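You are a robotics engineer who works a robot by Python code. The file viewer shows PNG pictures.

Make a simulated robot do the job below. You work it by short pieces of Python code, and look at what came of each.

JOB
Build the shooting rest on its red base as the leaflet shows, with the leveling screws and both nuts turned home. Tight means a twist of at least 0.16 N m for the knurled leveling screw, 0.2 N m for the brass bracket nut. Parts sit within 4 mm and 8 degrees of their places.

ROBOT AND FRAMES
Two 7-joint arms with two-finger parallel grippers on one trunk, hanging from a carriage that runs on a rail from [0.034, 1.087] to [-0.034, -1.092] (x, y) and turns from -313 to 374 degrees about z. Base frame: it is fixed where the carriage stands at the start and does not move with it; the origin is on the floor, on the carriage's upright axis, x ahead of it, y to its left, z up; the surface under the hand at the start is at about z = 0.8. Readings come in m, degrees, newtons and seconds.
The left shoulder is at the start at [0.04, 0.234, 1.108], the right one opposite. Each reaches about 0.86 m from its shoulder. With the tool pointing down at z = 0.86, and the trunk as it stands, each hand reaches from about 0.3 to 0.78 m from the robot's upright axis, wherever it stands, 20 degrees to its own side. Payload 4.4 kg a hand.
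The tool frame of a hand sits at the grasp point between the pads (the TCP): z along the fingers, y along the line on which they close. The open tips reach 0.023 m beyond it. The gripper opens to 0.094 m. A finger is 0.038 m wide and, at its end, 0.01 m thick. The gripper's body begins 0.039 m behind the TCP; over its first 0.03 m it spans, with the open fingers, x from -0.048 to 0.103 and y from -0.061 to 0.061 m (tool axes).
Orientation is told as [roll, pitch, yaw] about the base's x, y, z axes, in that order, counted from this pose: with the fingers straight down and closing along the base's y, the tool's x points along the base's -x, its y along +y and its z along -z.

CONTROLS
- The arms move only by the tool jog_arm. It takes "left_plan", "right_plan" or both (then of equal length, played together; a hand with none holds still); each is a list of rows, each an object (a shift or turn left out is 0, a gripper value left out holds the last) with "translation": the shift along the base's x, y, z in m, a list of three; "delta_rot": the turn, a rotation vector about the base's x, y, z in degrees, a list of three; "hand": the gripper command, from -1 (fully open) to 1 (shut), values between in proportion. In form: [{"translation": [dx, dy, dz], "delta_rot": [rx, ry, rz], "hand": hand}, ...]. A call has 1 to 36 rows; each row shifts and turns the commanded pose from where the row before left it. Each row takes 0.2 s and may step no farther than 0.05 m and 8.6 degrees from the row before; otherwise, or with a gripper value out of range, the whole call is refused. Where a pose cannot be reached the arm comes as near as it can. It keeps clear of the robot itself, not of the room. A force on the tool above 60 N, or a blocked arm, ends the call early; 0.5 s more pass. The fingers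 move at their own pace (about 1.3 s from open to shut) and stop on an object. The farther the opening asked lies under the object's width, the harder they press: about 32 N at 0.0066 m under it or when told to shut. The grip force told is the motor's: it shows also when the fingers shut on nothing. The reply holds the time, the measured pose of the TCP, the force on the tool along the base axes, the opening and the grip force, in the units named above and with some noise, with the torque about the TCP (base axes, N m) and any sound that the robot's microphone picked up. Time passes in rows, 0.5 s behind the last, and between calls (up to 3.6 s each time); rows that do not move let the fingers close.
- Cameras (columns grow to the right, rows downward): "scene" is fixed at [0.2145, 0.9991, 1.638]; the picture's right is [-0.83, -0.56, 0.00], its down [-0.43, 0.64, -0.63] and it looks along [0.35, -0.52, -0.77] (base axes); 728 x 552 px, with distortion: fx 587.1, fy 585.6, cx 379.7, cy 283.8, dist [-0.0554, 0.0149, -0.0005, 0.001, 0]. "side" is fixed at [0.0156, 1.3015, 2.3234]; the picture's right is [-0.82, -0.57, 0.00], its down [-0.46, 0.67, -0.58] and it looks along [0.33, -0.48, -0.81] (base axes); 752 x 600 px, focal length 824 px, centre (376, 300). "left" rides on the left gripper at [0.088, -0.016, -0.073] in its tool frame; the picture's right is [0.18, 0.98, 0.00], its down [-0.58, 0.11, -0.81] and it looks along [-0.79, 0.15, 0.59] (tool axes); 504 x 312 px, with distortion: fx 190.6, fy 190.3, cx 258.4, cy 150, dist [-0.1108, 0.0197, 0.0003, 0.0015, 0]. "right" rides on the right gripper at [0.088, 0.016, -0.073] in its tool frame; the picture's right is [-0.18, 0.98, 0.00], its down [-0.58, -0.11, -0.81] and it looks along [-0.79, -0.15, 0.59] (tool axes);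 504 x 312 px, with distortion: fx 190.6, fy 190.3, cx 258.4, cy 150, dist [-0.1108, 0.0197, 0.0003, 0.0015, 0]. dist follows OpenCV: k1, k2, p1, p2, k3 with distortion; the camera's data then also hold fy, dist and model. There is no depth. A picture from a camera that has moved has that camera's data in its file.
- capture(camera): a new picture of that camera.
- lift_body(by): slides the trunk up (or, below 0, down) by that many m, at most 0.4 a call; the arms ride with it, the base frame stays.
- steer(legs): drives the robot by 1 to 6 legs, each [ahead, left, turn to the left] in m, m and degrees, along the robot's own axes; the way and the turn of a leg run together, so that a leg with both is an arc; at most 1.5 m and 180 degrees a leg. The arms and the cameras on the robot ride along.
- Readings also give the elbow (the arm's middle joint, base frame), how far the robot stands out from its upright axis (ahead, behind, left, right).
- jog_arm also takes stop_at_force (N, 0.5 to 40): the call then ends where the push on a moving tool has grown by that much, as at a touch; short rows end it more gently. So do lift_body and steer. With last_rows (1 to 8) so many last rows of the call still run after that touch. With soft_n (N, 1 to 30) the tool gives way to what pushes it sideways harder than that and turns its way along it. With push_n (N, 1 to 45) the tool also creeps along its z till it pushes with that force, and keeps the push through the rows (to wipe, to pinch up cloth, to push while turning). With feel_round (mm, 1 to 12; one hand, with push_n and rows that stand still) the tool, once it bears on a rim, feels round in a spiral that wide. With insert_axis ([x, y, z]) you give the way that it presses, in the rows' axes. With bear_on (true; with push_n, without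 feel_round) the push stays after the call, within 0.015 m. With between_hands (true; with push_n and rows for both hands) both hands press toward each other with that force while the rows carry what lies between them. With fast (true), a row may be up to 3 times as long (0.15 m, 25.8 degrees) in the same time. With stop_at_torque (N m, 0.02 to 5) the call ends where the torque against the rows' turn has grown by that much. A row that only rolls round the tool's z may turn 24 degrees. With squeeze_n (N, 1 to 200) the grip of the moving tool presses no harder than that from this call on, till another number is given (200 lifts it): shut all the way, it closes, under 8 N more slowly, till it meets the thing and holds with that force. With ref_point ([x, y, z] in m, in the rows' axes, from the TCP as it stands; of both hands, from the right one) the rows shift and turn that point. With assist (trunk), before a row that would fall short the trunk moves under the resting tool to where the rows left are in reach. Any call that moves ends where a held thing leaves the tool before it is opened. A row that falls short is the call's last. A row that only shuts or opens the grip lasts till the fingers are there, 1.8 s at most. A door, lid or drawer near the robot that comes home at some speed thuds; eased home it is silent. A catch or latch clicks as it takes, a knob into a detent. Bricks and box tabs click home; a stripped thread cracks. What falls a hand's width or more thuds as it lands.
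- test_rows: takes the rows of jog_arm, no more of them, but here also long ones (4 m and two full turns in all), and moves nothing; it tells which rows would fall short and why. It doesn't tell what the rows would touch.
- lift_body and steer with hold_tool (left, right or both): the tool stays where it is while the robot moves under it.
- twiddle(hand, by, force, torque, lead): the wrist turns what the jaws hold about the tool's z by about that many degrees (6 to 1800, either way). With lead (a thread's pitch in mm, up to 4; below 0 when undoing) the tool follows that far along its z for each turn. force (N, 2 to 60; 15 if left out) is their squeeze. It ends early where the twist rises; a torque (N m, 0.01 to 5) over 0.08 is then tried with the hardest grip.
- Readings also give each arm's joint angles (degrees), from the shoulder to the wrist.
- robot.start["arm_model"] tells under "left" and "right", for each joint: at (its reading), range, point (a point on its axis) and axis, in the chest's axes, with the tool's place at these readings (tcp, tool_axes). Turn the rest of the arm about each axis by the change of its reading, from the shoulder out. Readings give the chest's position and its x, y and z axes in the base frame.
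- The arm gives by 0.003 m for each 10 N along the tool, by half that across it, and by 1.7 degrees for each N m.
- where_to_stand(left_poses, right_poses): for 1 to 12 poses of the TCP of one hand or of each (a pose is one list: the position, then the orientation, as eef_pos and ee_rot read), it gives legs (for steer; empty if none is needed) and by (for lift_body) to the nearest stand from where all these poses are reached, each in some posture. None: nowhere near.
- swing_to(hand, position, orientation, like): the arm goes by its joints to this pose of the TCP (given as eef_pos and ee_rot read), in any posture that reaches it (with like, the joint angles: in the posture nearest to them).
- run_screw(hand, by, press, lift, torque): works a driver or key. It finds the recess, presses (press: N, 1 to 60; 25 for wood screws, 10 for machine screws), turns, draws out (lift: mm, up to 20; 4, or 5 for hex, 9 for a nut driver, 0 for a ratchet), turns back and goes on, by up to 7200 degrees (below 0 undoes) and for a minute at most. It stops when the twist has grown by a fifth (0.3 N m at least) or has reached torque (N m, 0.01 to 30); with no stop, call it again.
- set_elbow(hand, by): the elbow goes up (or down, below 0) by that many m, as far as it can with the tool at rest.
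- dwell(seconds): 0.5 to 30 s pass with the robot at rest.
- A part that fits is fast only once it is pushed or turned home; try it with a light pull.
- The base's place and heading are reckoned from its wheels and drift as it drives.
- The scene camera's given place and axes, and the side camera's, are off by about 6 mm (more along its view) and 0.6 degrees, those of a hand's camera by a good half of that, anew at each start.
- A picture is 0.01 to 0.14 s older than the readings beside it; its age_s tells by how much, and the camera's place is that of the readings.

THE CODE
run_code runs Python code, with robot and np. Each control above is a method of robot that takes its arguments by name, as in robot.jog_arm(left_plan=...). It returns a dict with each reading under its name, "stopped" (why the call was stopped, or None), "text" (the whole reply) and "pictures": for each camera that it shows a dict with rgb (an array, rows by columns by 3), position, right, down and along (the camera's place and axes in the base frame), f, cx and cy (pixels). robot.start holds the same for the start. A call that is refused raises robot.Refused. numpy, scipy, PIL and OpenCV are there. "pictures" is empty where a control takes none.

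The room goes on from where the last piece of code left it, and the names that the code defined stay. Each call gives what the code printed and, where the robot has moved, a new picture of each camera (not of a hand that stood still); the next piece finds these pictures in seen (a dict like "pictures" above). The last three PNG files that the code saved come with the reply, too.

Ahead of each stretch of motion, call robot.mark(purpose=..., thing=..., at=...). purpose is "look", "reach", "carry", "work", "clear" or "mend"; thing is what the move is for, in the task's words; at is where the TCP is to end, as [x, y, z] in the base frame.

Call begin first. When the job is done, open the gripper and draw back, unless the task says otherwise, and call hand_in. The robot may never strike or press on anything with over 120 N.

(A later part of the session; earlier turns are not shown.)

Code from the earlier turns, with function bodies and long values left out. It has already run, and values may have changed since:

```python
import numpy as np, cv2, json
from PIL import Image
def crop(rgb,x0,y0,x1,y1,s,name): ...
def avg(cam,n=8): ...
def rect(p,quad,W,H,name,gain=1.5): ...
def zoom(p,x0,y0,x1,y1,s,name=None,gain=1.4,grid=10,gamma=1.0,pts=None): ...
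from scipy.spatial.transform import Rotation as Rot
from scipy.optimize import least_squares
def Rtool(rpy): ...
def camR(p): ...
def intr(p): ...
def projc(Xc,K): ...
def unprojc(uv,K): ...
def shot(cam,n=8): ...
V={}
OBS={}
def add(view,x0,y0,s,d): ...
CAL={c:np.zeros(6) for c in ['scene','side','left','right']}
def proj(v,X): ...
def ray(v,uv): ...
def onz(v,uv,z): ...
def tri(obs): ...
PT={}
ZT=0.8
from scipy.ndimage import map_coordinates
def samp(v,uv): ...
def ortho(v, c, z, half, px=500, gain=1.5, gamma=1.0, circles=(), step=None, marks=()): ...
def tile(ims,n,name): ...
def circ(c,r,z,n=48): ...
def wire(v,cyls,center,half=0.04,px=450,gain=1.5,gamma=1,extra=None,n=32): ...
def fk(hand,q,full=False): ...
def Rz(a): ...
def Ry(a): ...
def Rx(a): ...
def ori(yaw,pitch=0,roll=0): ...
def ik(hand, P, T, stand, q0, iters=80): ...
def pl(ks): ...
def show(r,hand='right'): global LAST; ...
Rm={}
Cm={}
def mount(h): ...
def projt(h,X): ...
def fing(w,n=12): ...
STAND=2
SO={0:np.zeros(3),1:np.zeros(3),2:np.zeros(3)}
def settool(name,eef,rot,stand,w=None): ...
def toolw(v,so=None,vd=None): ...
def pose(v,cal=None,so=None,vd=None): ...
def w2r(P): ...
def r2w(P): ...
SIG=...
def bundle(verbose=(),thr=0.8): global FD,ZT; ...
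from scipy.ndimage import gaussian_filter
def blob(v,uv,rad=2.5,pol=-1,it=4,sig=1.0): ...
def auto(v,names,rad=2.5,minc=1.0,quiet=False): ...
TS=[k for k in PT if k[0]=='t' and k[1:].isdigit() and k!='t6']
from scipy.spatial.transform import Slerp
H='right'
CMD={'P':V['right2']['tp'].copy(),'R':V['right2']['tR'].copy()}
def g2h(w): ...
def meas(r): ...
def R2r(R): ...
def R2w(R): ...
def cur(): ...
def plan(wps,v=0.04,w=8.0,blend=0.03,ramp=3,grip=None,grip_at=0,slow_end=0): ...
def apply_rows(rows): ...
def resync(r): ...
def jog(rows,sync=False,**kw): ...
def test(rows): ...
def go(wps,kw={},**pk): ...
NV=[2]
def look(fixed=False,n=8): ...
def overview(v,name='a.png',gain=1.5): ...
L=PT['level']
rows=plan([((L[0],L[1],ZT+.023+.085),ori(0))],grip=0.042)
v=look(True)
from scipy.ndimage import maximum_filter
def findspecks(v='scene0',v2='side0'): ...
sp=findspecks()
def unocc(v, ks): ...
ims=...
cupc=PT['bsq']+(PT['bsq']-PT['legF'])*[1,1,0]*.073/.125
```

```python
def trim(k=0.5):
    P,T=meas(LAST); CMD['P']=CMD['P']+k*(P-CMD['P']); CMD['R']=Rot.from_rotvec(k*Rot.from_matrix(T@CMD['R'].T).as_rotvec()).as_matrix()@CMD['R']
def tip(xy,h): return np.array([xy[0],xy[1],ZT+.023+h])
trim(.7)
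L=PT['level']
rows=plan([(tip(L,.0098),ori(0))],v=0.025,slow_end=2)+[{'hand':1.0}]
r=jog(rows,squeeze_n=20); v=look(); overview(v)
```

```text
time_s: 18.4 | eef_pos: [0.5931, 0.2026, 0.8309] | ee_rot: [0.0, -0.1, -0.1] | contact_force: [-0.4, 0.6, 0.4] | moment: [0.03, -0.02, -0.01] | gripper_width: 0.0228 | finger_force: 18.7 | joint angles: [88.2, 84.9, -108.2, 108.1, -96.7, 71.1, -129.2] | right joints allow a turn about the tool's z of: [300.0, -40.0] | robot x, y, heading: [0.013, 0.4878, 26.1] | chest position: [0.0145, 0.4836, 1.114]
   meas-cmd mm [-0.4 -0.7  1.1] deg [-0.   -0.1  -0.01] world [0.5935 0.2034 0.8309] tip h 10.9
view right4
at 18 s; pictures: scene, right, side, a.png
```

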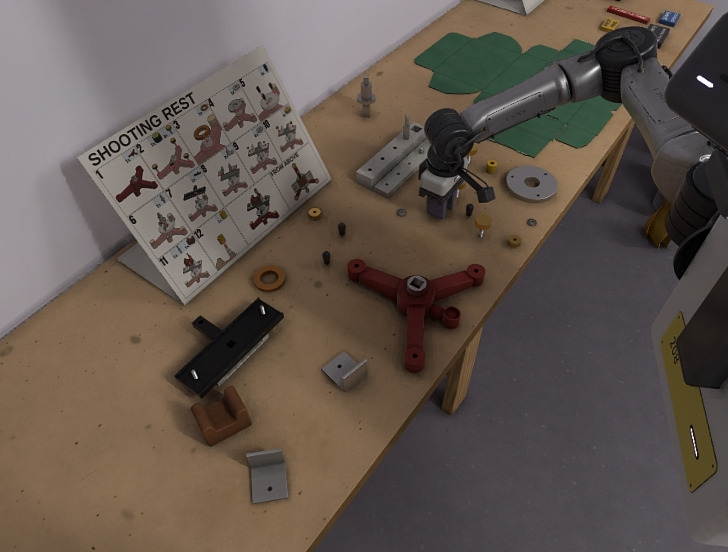

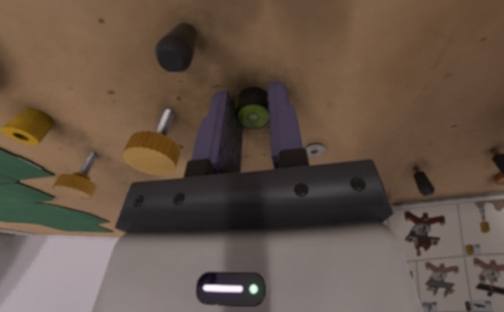

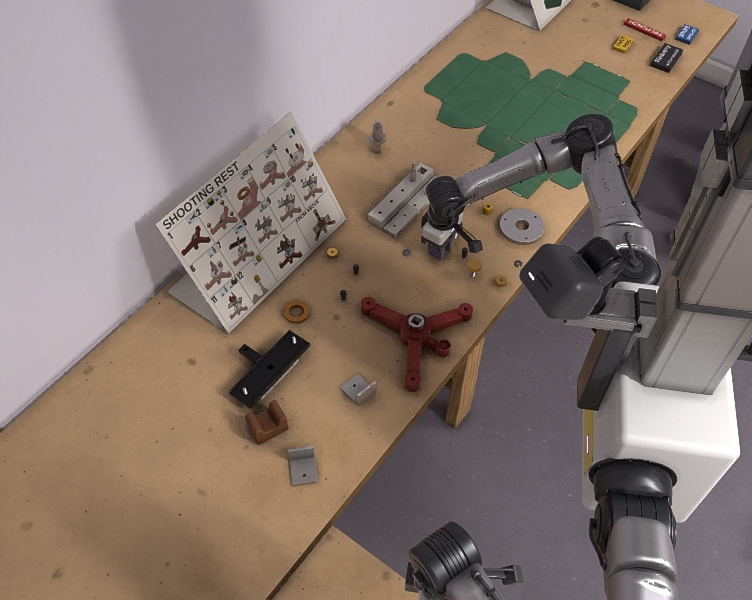

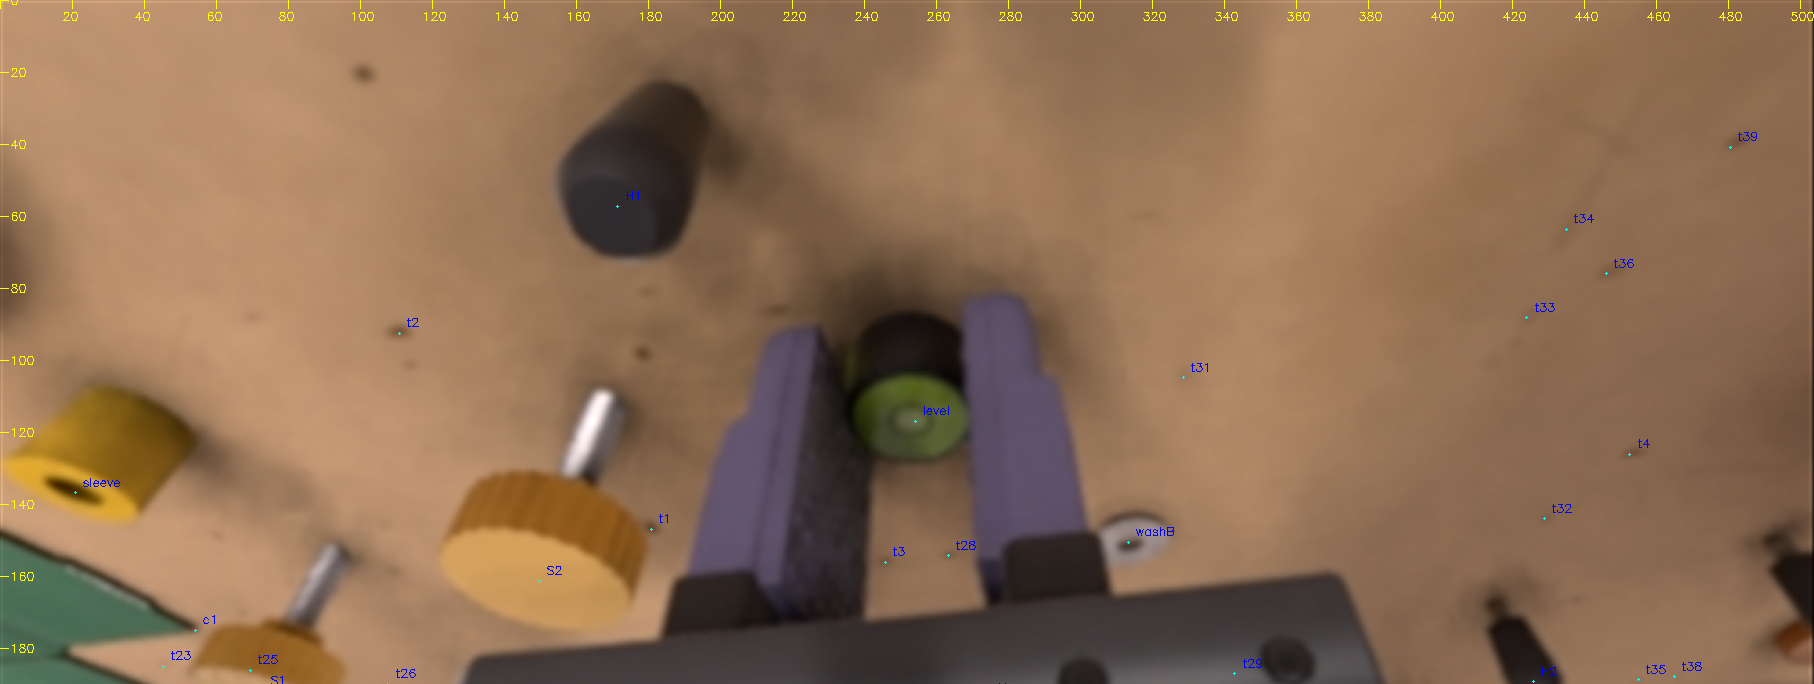

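```python
trim(.3)
auto('right4',['t1','t2','t4','t36'],2.5,1.0)
cupc=np.array([.4397,.4322])
robot.mark(purpose='carry',thing='bubble level',at=tip(cupc,.033).tolist())
P,_=cur()
r=go([tip(P,.08),tip(cupc,.072)],blend=.04); v=look(True); overview(v)
```

```text
right4 t1(6.2,0.5) t2(9.0,0.5) t4(4.3,1.0) t36(3.0,1.3)
time_s: 21.1 | eef_pos: [0.4387, 0.4319, 0.8916] | ee_rot: [0.2, 0.1, -0.1] | contact_force: [0.0, 0.3, -0.1] | moment: [0.0, 0.0, 0.0] | gripper_width: 0.0228 | finger_force: 18.5 | joint angles: [89.5, 59.5, -102.1, 136.0, -99.3, 81.4, -76.4] | right joints allow a turn about the tool's z of: [250.0, -90.0] | robot x, y, heading: [0.013, 0.4878, 26.1] | chest position: [0.0158, 0.4842, 1.1155]
   meas-cmd mm [-1.   0.2 -0.4] deg [ 0.2   0.13 -0.  ] world [0.4387 0.4324 0.8916] tip h 71.6
view right5
at 21 s; pictures: scene, right, side, a.png
```

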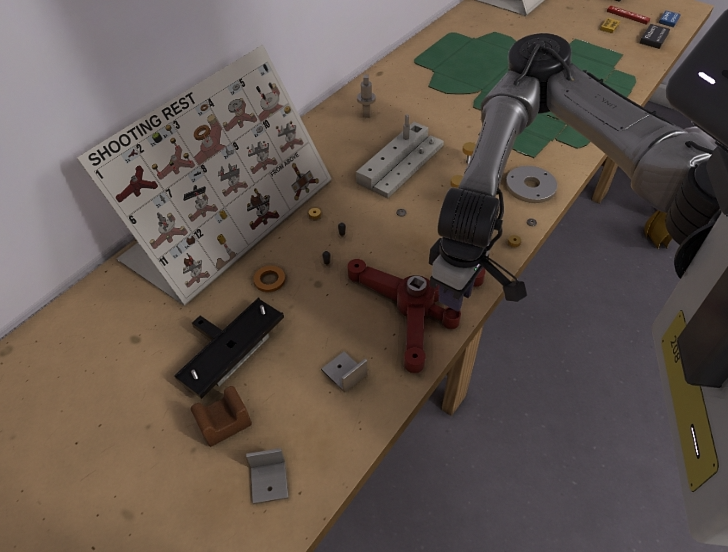

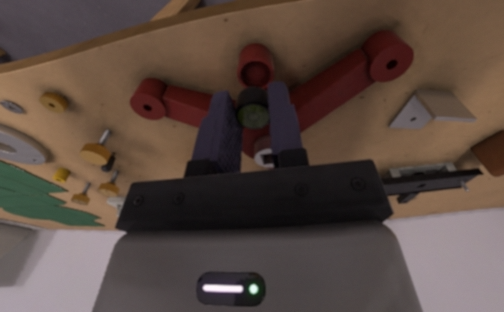

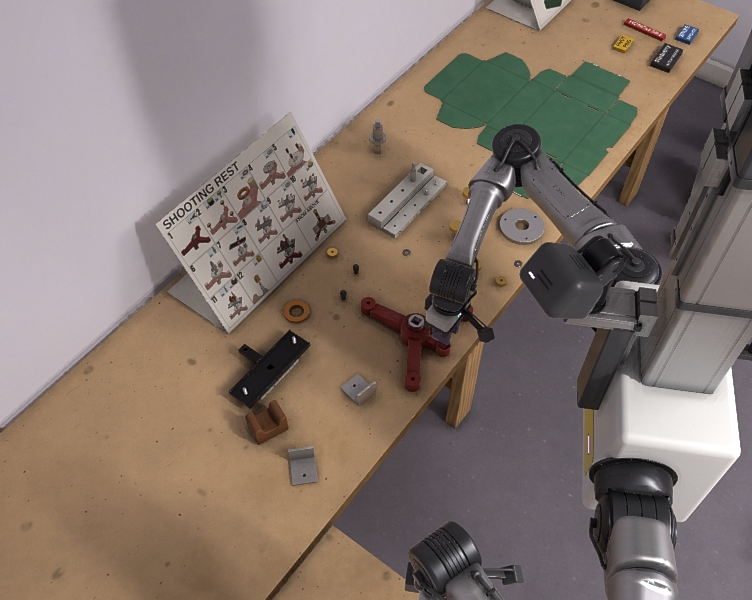

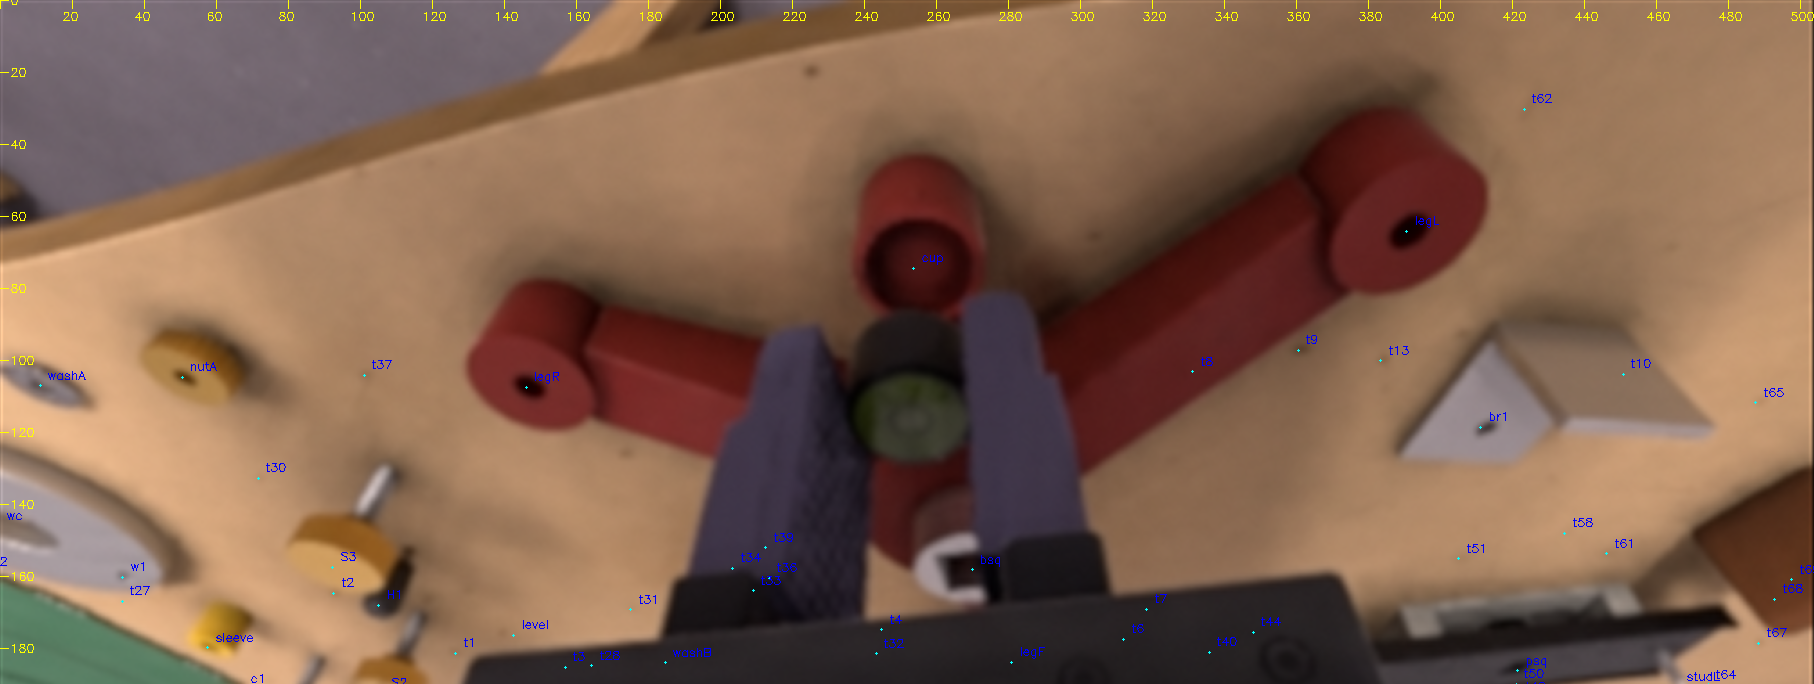

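```python
def fitcirc(v,c,r,z,pol=0,ch=None,span=.003,arc=(0,360),fixr=False,n=48,pr=True,tool=False):
    c=np.array(c[:2],float); a=np.radians(np.linspace(arc[0],arc[1],n,endpoint=False)); ch=np.array([1,1,1.])/3 if ch is None else np.array(ch,float)
    for it in range(4):
        t=np.linspace(-span,span,61); rr=r+t
        X=np.stack([c[0]+np.outer(np.cos(a),rr),c[1]+np.outer(np.sin(a),rr),np.full((n,61),z)],-1)
        uv=projt(V[v]['cam'],X) if tool else proj(v,X)
        I=np.stack([map_coordinates(V[v]['f32'][...,k],[uv[...,1],uv[...,0]],order=3,mode='nearest') for k in range(3)],-1)@ch
        G=np.gradient(gaussian_filter(I,(0,2)),axis=1); G=np.abs(G) if pol==0 else pol*G
        j=G[:,3:-3].argmax(1)+3; wt=np.maximum(G[np.arange(n),j],1e-6); e=rr[j]; pts=np.c_[c[0]+e*np.cos(a),c[1]+e*np.sin(a)]; wt=np.minimum(wt/np.median(wt),1.3)
        f=lambda p:(np.linalg.norm(pts-p[:2],axis=1)-(r if fixr else p[2]))*wt
        s=least_squares(f,[*c,r],loss='cauchy',f_scale=.0003,x_scale=.001); c=s.x[:2]; r=r if fixr else s.x[2]; span=max(span*.75,.0012)
    if pr: print(v,'circle',c.round(4),'r %.2f'%(r*1e3),'mad %.2f'%(np.median(np.abs(f(s.x)))*1e3))
    return c,r
def tray(uv,z,h=None):
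    h=h or H; c=CAL[h]; R=Rm[h]@Rot.from_rotvec(c[3:]).as_matrix(); C=Cm[h]+Rm[h]@c[:3]; d=unprojc(np.array(uv,float),V[h+'0']['K'])@R.T
    return C+d*(z-C[2])/d[2]
for k,r_ in(('legR',.004),('legL',.004)):
    c,_=fitcirc('right5',PT[k],r_,PT[k][2],pol=1,span=.002); OBS[('right5',k)]=proj('right5',[*c,PT[k][2]])
c,_=fitcirc('right5',cupc,.0125,PT['cup'][2],pol=1,span=.002,arc=(50,310)); OBS[('right5','cup')]=proj('right5',[*c,PT['cup'][2]]); del OBS[('left0','cup')]
add('right5',0,0,3.6,dict(nutA=(185,378),br1=(1486,427)))
auto('right5',['t9','t37','t30','t13'],2.5,1.0)
bundle(['level','cup','legF','legL','legR','bsq'])
P4,T4=toolw('right4'); P5,T5=toolw('right5'); print(P4,P5,cur()[0])
zt=(T4.T@(PT['level']-P4))[2]; print('level top in tool z',zt, 'centre',tray((912/3.6,420/3.6),zt))
fitcirc('right5',[0,0],.011,zt-.0005,pol=-1,ch=(0,1,-1),span=.002,tool=True)
fitcirc('right5',[0,0],.012,zt+.0165,pol=1,span=.002,tool=True,arc=(-60,60),fixr=True)
fitcirc('right5',cupc,.0125,PT['cup'][2],pol=1,span=.002,arc=(50,310))
tile([wire('right5',[(PT['cup'],.0125,PT['cup'][2]-.008,PT['cup'][2])],PT['cup'],.03,700,2.5),wire('right5',[(PT['legL'],.004,None,PT['legL'][2]),(PT['legL'],.017,ZT,PT['legL'][2])],PT['legL'],.03,700,2.5)],2,'a.png')
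```

```text
right5 circle [0.451  0.3252] r 3.66 mad 0.09
right5 circle [0.4474 0.5413] r 4.04 mad 0.07
right5 circle [0.4398 0.433 ] r 12.10 mad 0.10
right5 t9(3.8,1.0) t37(2.6,0.7) t30(1.4,0.6) t13(3.1,0.9)
  res left1 br1 [0.69 0.84]
  res right0 posttop [-0.15  1.32]
  res side0 c2 [-0.96  0.78]
scene [0.3 4.1 6.5] [ 0.14  0.34 -0.14]; side [0.4 4.8 0.2] [ 0.    0.12 -0.3 ]; left [-1.2 -1.8 -1.4] [0.08 0.14 0.45]; right [3.1 2.1 4.7] [0.02 0.18 0.24]; 
ZT 0.7967 cost 57.4 n 941 FD [ 0.0181  0.0471  0.0229 -0.0276]
stand 1 [ 0.2 -0.2] 0.04; stand 2 [ 0.2 -0.5] 0.1; 
last view d right5 [-0.1 -0.4 -0. ]
bsq [0.5125 0.4334 0.8594] h=62.7
cup [0.4398 0.4324 0.8277] h=31.0
legF [0.6375 0.4355 0.8271] h=30.4
legL [0.4479 0.5407 0.8271] h=30.4
legR [0.4513 0.3243 0.8271] h=30.4
level [0.5943 0.204  0.8132] h=16.5
[0.59375215 0.20363546 0.83039492] [0.43964651 0.43165935 0.89211654] [0.43993777 0.43194064 0.89201754]
level top in tool z 0.01723245319566393 centre [-0.00071035 -0.00040228  0.01723245]
right5 circle [-0.0003 -0.0005] r 10.20 mad 0.14
right5 circle [-0.0018 -0.0008] r 12.00 mad 0.16
right5 circle [0.4397 0.4324] r 12.05 mad 0.10
at 21 s; pictures: a.png
```

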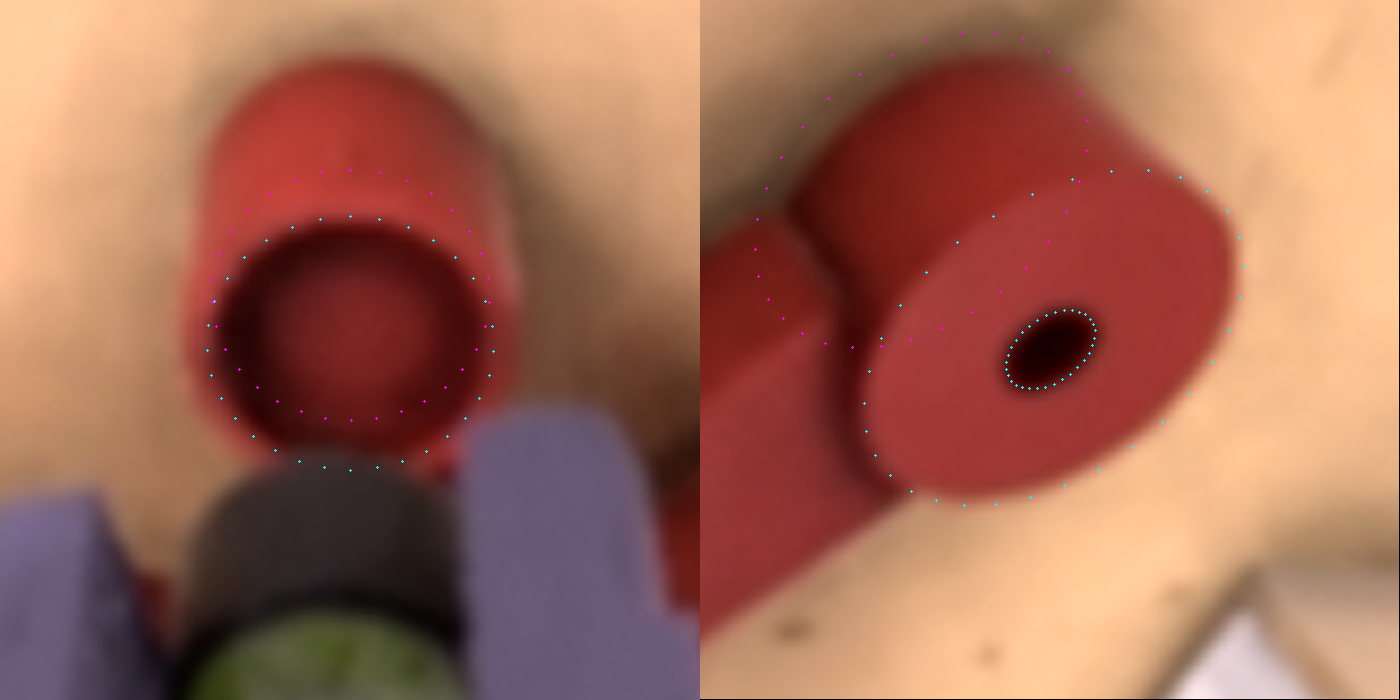

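```python
def adopt(v):
    P,T=toolw(v); CMD['P']=w2r(P); CMD['R']=R2r(T)
def down(xy,h_end,R=None,h_mid=None,f=4,step=.004,**kw):
    P,T=cur(); R=T if R is None else R; wps=[]
    if h_mid is not None: wps.append((tip(xy,h_mid),R))
    wps.append((tip(xy,h_end),R))
    rows=plan(wps,v=step,blend=.004,ramp=1); assert len(rows)<=36,len(rows)
    return jog(rows,stop_at_force=f,**kw)
adopt('right5')
r=down((.4392,.4328),.030,ori(0),.052,f=4)
v=look(); overview(v,gain=2)
```

```text
time_s: 23.9 | eef_pos: [0.4386, 0.4335, 0.8552] | ee_rot: [0.2, 0.1, -0.1] | contact_force: [-0.5, 0.4, 1.3] | moment: [0.02, 0.0, -0.01] | gripper_width: 0.0228 | finger_force: 18.8 | joint angles: [86.8, 58.2, -105.8, 134.3, -104.5, 77.9, -75.7] | right joints allow a turn about the tool's z of: [250.0, -100.0] | robot x, y, heading: [0.013, 0.4878, 26.1] | chest position: [0.0149, 0.4837, 1.1129] | stopped in row 11 (right hand): the force on the tool changed by as much as was asked; the commanded pose now lies on the row's line, as far along as the tool got
STOPPED: stopped in row 11 (right hand): the force on the tool changed by as much as was asked; the commanded pose now lies on the row's line, as far along as the tool got
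   meas-cmd mm [-0.3  1.   5.5] deg [ 0.2  0.1 -0. ] world [0.4389 0.4338 0.8552] tip h 35.5
view right6
at 24 s; pictures: scene, right, side, a.png
```

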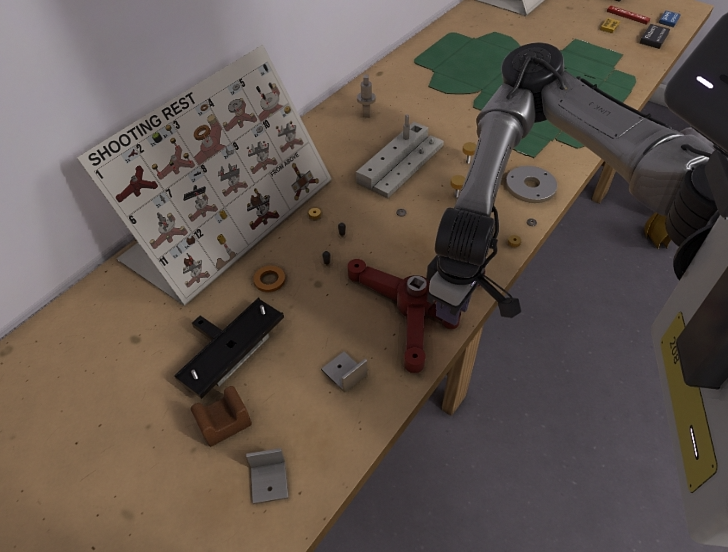

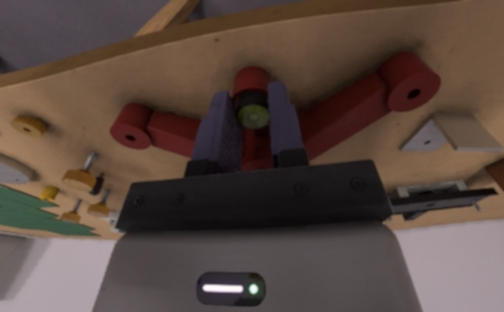

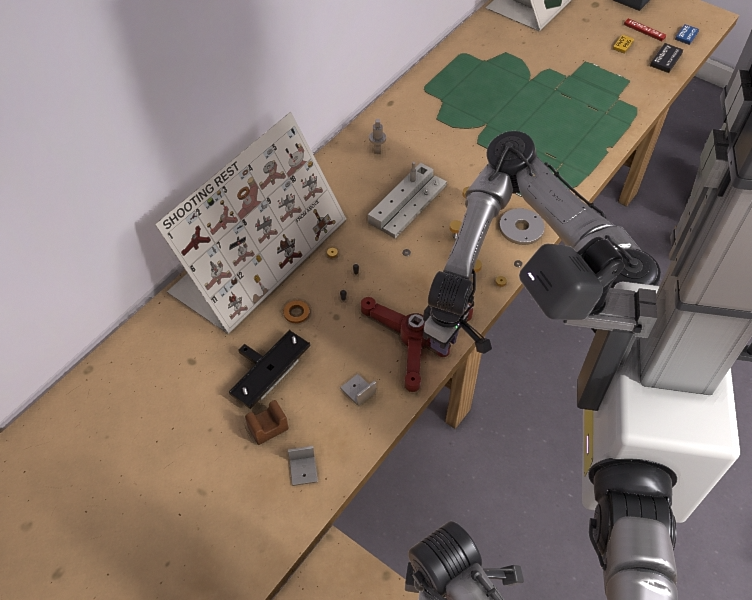

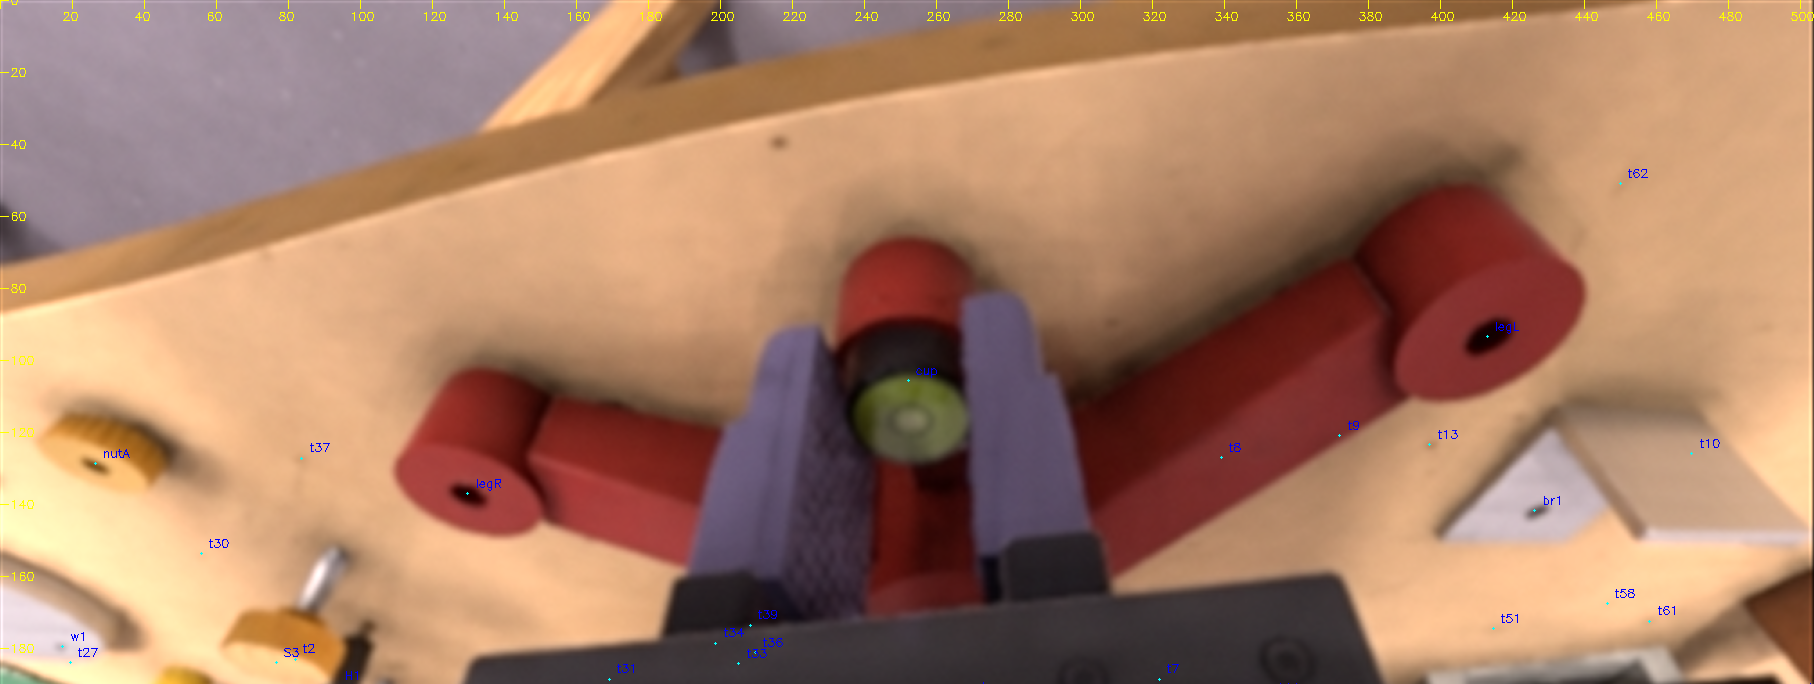

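```python
robot.mark(purpose='work',thing='bubble level',at=tip(cupc,.034).tolist())
r=jog([{}]*6,push_n=12)
v=look()
im=zoom(V[v],210,55,300,140,7,None,2); im0=zoom(V['right6'],210,55,300,140,7,None,2); tile([im0,im],2,'a.png')
```

```text
time_s: 25.3 | eef_pos: [0.4386, 0.4334, 0.8551] | ee_rot: [0.3, 0.0, 0.0] | contact_force: [-1.2, -1.0, 14.0] | mean force: [-0.57, -0.11, 10.66] | moment: [-0.03, 0.04, 0.01] | gripper_width: 0.0228 | finger_force: 18.9 | joint angles: [86.6, 58.3, -105.7, 134.4, -104.7, 77.8, -75.7] | right joints allow a turn about the tool's z of: [250.0, -100.0] | robot x, y, heading: [0.013, 0.4878, 26.1] | chest position: [0.0153, 0.4836, 1.1131]
   meas-cmd mm [ 0.  -0.1 -0.1] deg [ 0.1 -0.1  0.1] world [0.4389 0.4337 0.8551] tip h 35.4
view right7
at 25 s; pictures: scene, side, a.png
```

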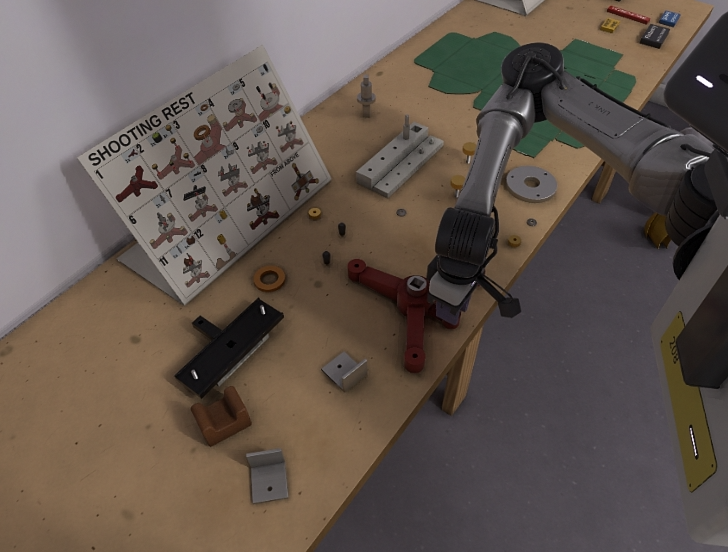

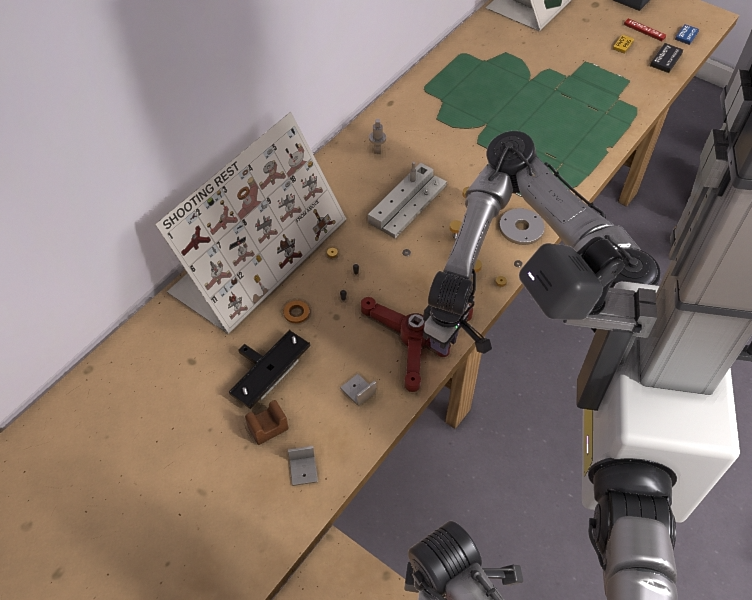

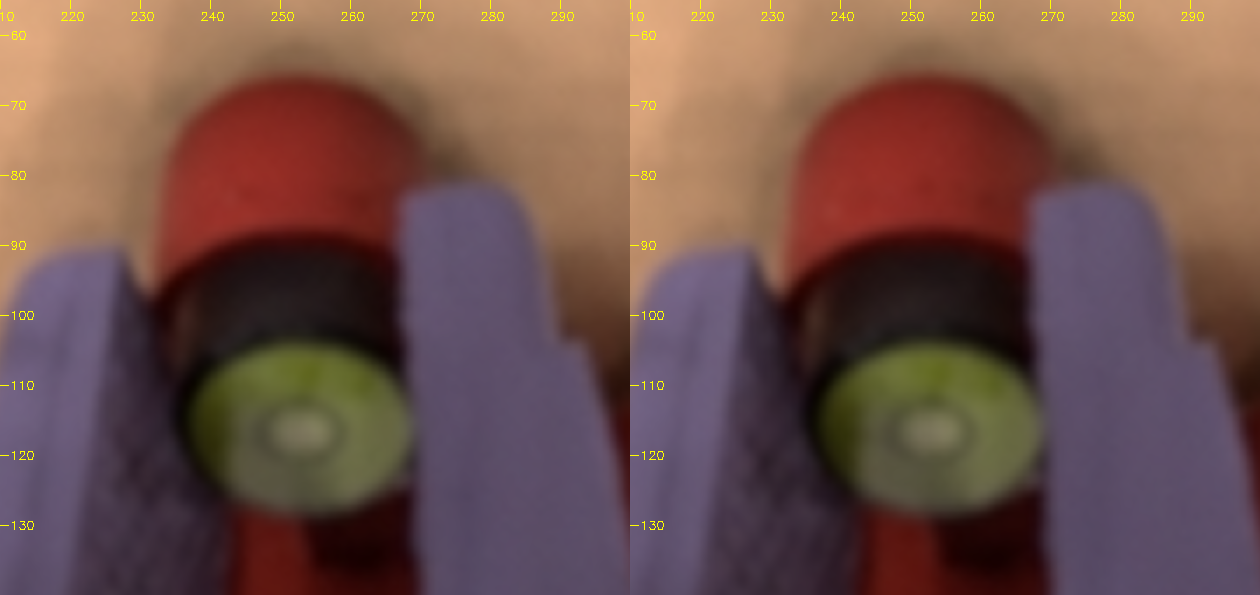

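```python
for k in('legR','legL'):
    c,_=fitcirc('right6',PT[k],.004,PT[k][2],pol=1,span=.002); OBS[('right6',k)]=proj('right6',[*c,PT[k][2]])
add('right6',0,0,3.6,dict(nutA=(95,465),br1=(1535,512))); auto('right6',['t37','t13'],2.5,1.0)
S=PT['S3']; P,_=cur()
robot.mark(purpose='clear',thing='bubble level',at=tip(P,.08).tolist())
r=jog([{'hand':g2h(.05)}])
robot.mark(purpose='reach',thing='knurled leveling screw',at=tip(S,.033).tolist())
r=go([tip(P,.09),(tip(S,.08),ori(0))],blend=.03); v=look(True); overview(v)
```

```text
right6 circle [0.452 0.324] r 3.76 mad 0.22
right6 circle [0.4481 0.5411] r 4.05 mad 0.08
right6 t37(2.4,0.5) t13(3.7,0.5)
time_s: 26.7 | eef_pos: [0.4385, 0.4335, 0.8553] | ee_rot: [0.2, 0.1, -0.1] | contact_force: [0.4, 0.3, 0.4] | mean force: [0.16, 0.1, 0.3] | moment: [0.02, 0.0, 0.01] | gripper_width: 0.0497 | finger_force: 0.1 | joint angles: [86.6, 58.3, -105.6, 134.3, -104.5, 78.0, -75.8] | right joints allow a turn about the tool's z of: [250.0, -100.0] | robot x, y, heading: [0.013, 0.4878, 26.1] | chest position: [0.0148, 0.4837, 1.113]
   meas-cmd mm [-0.1  0.1  0.2] deg [-0.1  0.1 -0.1] world [0.4388 0.4338 0.8553] tip h 35.6
time_s: 29.0 | eef_pos: [0.4967, 0.2123, 0.8961] | ee_rot: [-0.3, 0.2, -0.2] | contact_force: [-0.7, 0.0, -0.4] | moment: [-0.01, -0.01, 0.02] | gripper_width: 0.0497 | finger_force: 0.1 | joint angles: [88.4, 96.4, -99.4, 130.0, -97.0, 81.8, -119.6] | right joints allow a turn about the tool's z of: [290.0, -50.0] | robot x, y, heading: [0.013, 0.4878, 26.1] | chest position: [0.0147, 0.4836, 1.113]
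   meas-cmd mm [ 0.8  0.  -3.6] deg [-0.3  0.2 -0.1] world [0.4973 0.2127 0.8961] tip h 76.4
view right8
at 29 s; pictures: scene, right, side, a.png
```

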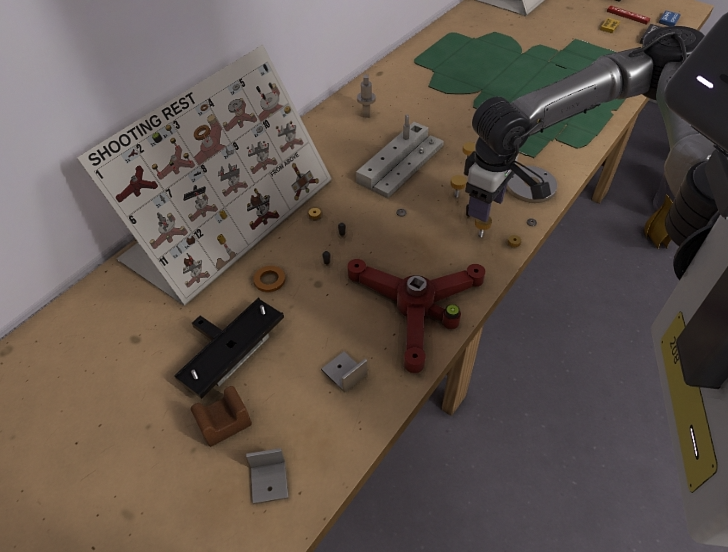

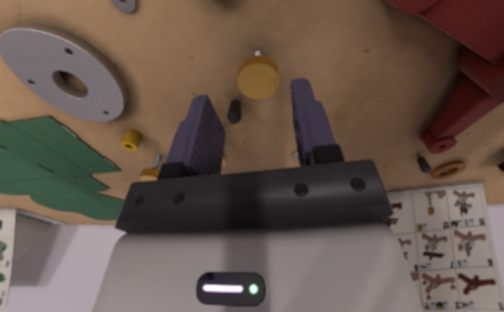

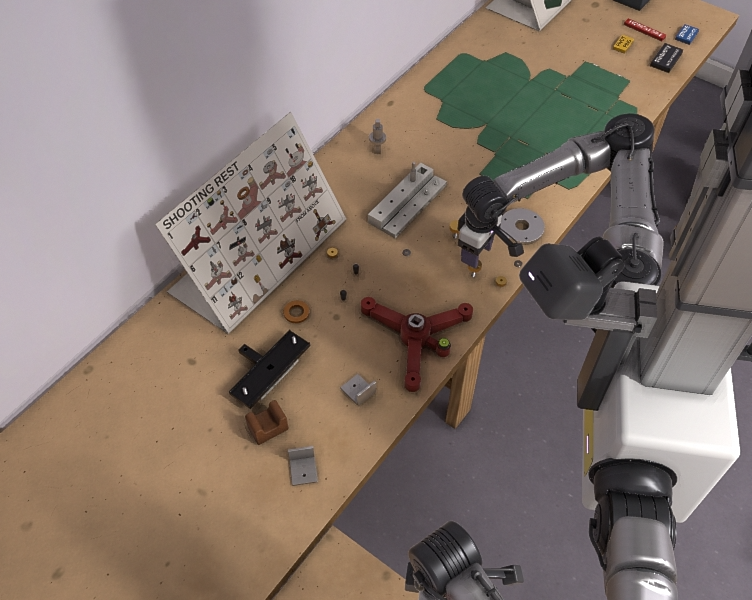

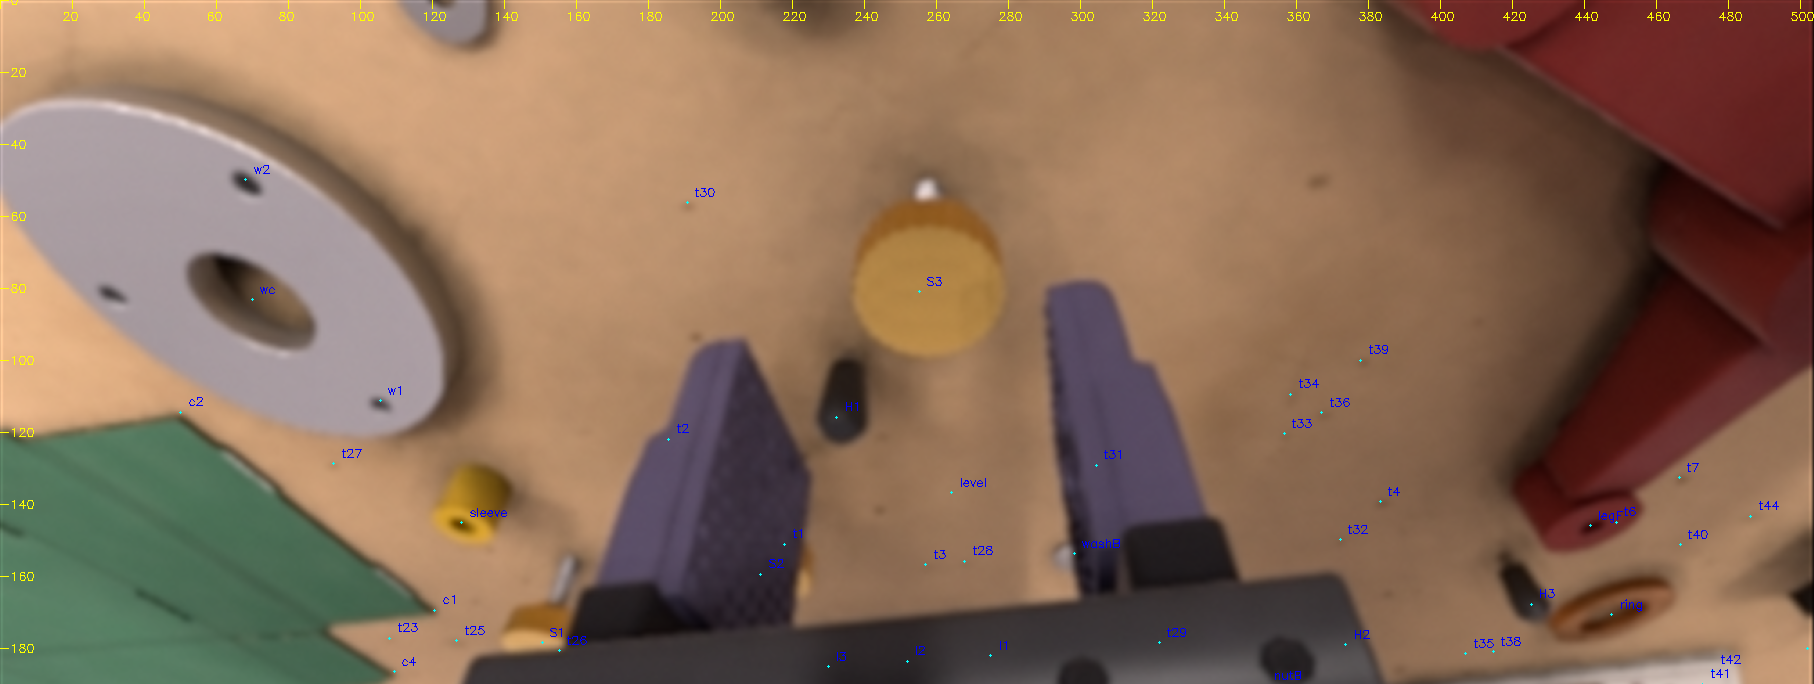

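```python
def obs_circ(v,k,r_,pol=0,ch=None,**kw):
    c,r2=fitcirc(v,PT[k],r_,PT[k][2],pol=pol,ch=ch,**kw); OBS[(v,k)]=proj(v,[*c,PT[k][2]]); return c,r2
auto('right8',unocc('right8',TS),2.5,1.3)
add('right8',0,0,3.6,dict(w1=(380,403),w2=(247,182),sleeve=(459,524),legF=(1592,526)))
obs_circ('right8','wc',.017,pol=1,span=.002)
obs_circ('right8','S3',.016,ch=(0,1,-.6),pol=-1,span=.003)
obs_circ('right3','S2',.016,ch=(0,1,-.6),pol=-1,span=.003); obs_circ('right4','S2',.016,ch=(0,1,-.6),pol=-1,span=.003); obs_circ('right3','S1',.016,ch=(0,1,-.6),pol=-1,span=.003);obs_circ('right5','S3',.016,ch=(0,1,-.6),pol=-1,span=.003)
bundle(['S1','S2','S3','legF','legL','legR','wc','w1','w2'])
def scr(v,k): return wire(v,[(PT[k],.016,ZT+.032,PT[k][2]),(PT[k],.004,None,ZT)],PT[k]-[0,0,.015],.035,450,n=20)
tile([scr('right8','S3'),scr('right5','S3'),scr('scene1','S3'),scr('side1','S3'),scr('right3','S2'),scr('right4','S2'),scr('right3','S1'),scr('scene1','S1')],4,'a.png')
print(toolw('right8')[0])
```

```text
right8 t4(2.4,0.8) t25(2.2,0.7) t27(2.5,0.6) t30(3.8,1.3) t34(1.3,1.3) t36(1.8,1.1) t39(2.3,1.1) t44(1.6,0.5)
right8 circle [0.4767 0.0184] r 16.82 mad 0.20
right8 circle [0.4981 0.2143] r 15.96 mad 0.10
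right3 circle [0.5926 0.1382] r 15.79 mad 0.13
right4 circle [0.5936 0.1371] r 15.99 mad 0.19
right3 circle [0.6257 0.0255] r 15.77 mad 0.29
right5 circle [0.4978 0.2121] r 15.95 mad 0.30
  res left0 S1 [-0.17  0.83]
  res left1 br1 [0.63 0.9 ]
  res right0 posttop [-0.14  1.34]
  res side0 c2 [-0.97  0.79]
scene [0.3 4.1 6.7] [ 0.15  0.34 -0.14]; side [0.2 4.9 0.8] [ 0.01  0.13 -0.31]; left [-1.2 -1.8 -1.4] [0.07 0.14 0.45]; right [3.1 2.2 4.7] [0.03 0.19 0.25]; 
ZT 0.7970 cost 64.9 n 1001 FD [ 0.0181  0.0471  0.0229 -0.0276]
stand 1 [ 0.2 -0.3] 0.05; stand 2 [ 0.  -0.6] 0.1; 
last view d right8 [-0.3 -0.3 -0.7]
S1 [0.6239 0.0283 0.8418] h=44.8
S2 [0.5917 0.139  0.8418] h=44.9
S3 [0.4963 0.2142 0.8418] h=44.9
legF [0.6373 0.4356 0.8272] h=30.3
legL [0.4478 0.5407 0.8272] h=30.3
legR [0.4513 0.3243 0.8272] h=30.3
w1 [0.5176 0.028  0.8086] h=11.6
w2 [0.4471 0.0518 0.8085] h=11.6
wc [0.4757 0.0194 0.8085] h=11.6
[0.49680652 0.21161145 0.89464026]
at 29 s; pictures: a.png
```

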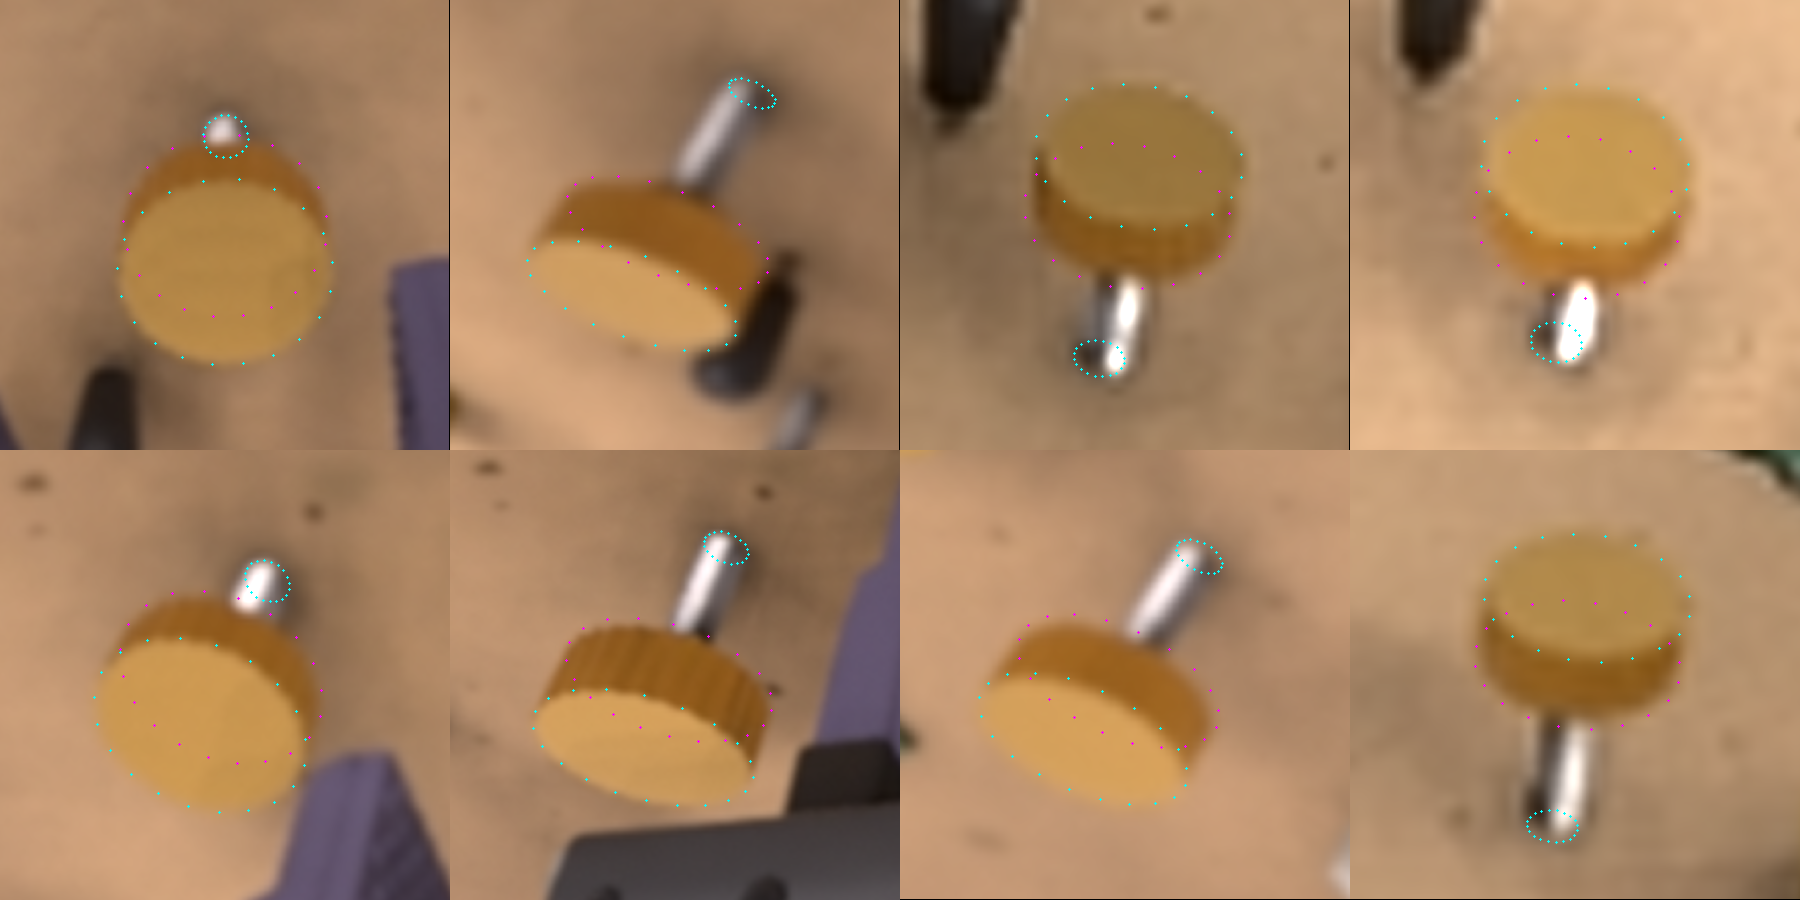

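```python
adopt('right8'); S=PT['S3']
rows=plan([(tip(S,.055),ori(0)),tip(S,.0345)],v=0.018,blend=.008,slow_end=1)+[{'hand':1.0}]
r=jog(rows,squeeze_n=30); v=look(); overview(v)
```

```text
time_s: 31.2 | eef_pos: [0.4955, 0.214, 0.8539] | ee_rot: [-0.2, -0.2, -0.1] | contact_force: [0.2, -0.4, 0.1] | moment: [0.01, 0.02, 0.0] | gripper_width: 0.0305 | finger_force: 31.4 | joint angles: [84.1, 94.7, -102.8, 128.6, -101.8, 75.1, -118.2] | right joints allow a turn about the tool's z of: [290.0, -50.0] | robot x, y, heading: [0.013, 0.4878, 26.1] | chest position: [0.0148, 0.4837, 1.113]
   meas-cmd mm [-0.3  0.  -0.6] deg [-0.2 -0.2 -0. ] world [0.496  0.2142 0.8539] tip h 33.9
view right9
at 31 s; pictures: scene, right, side, a.png
```

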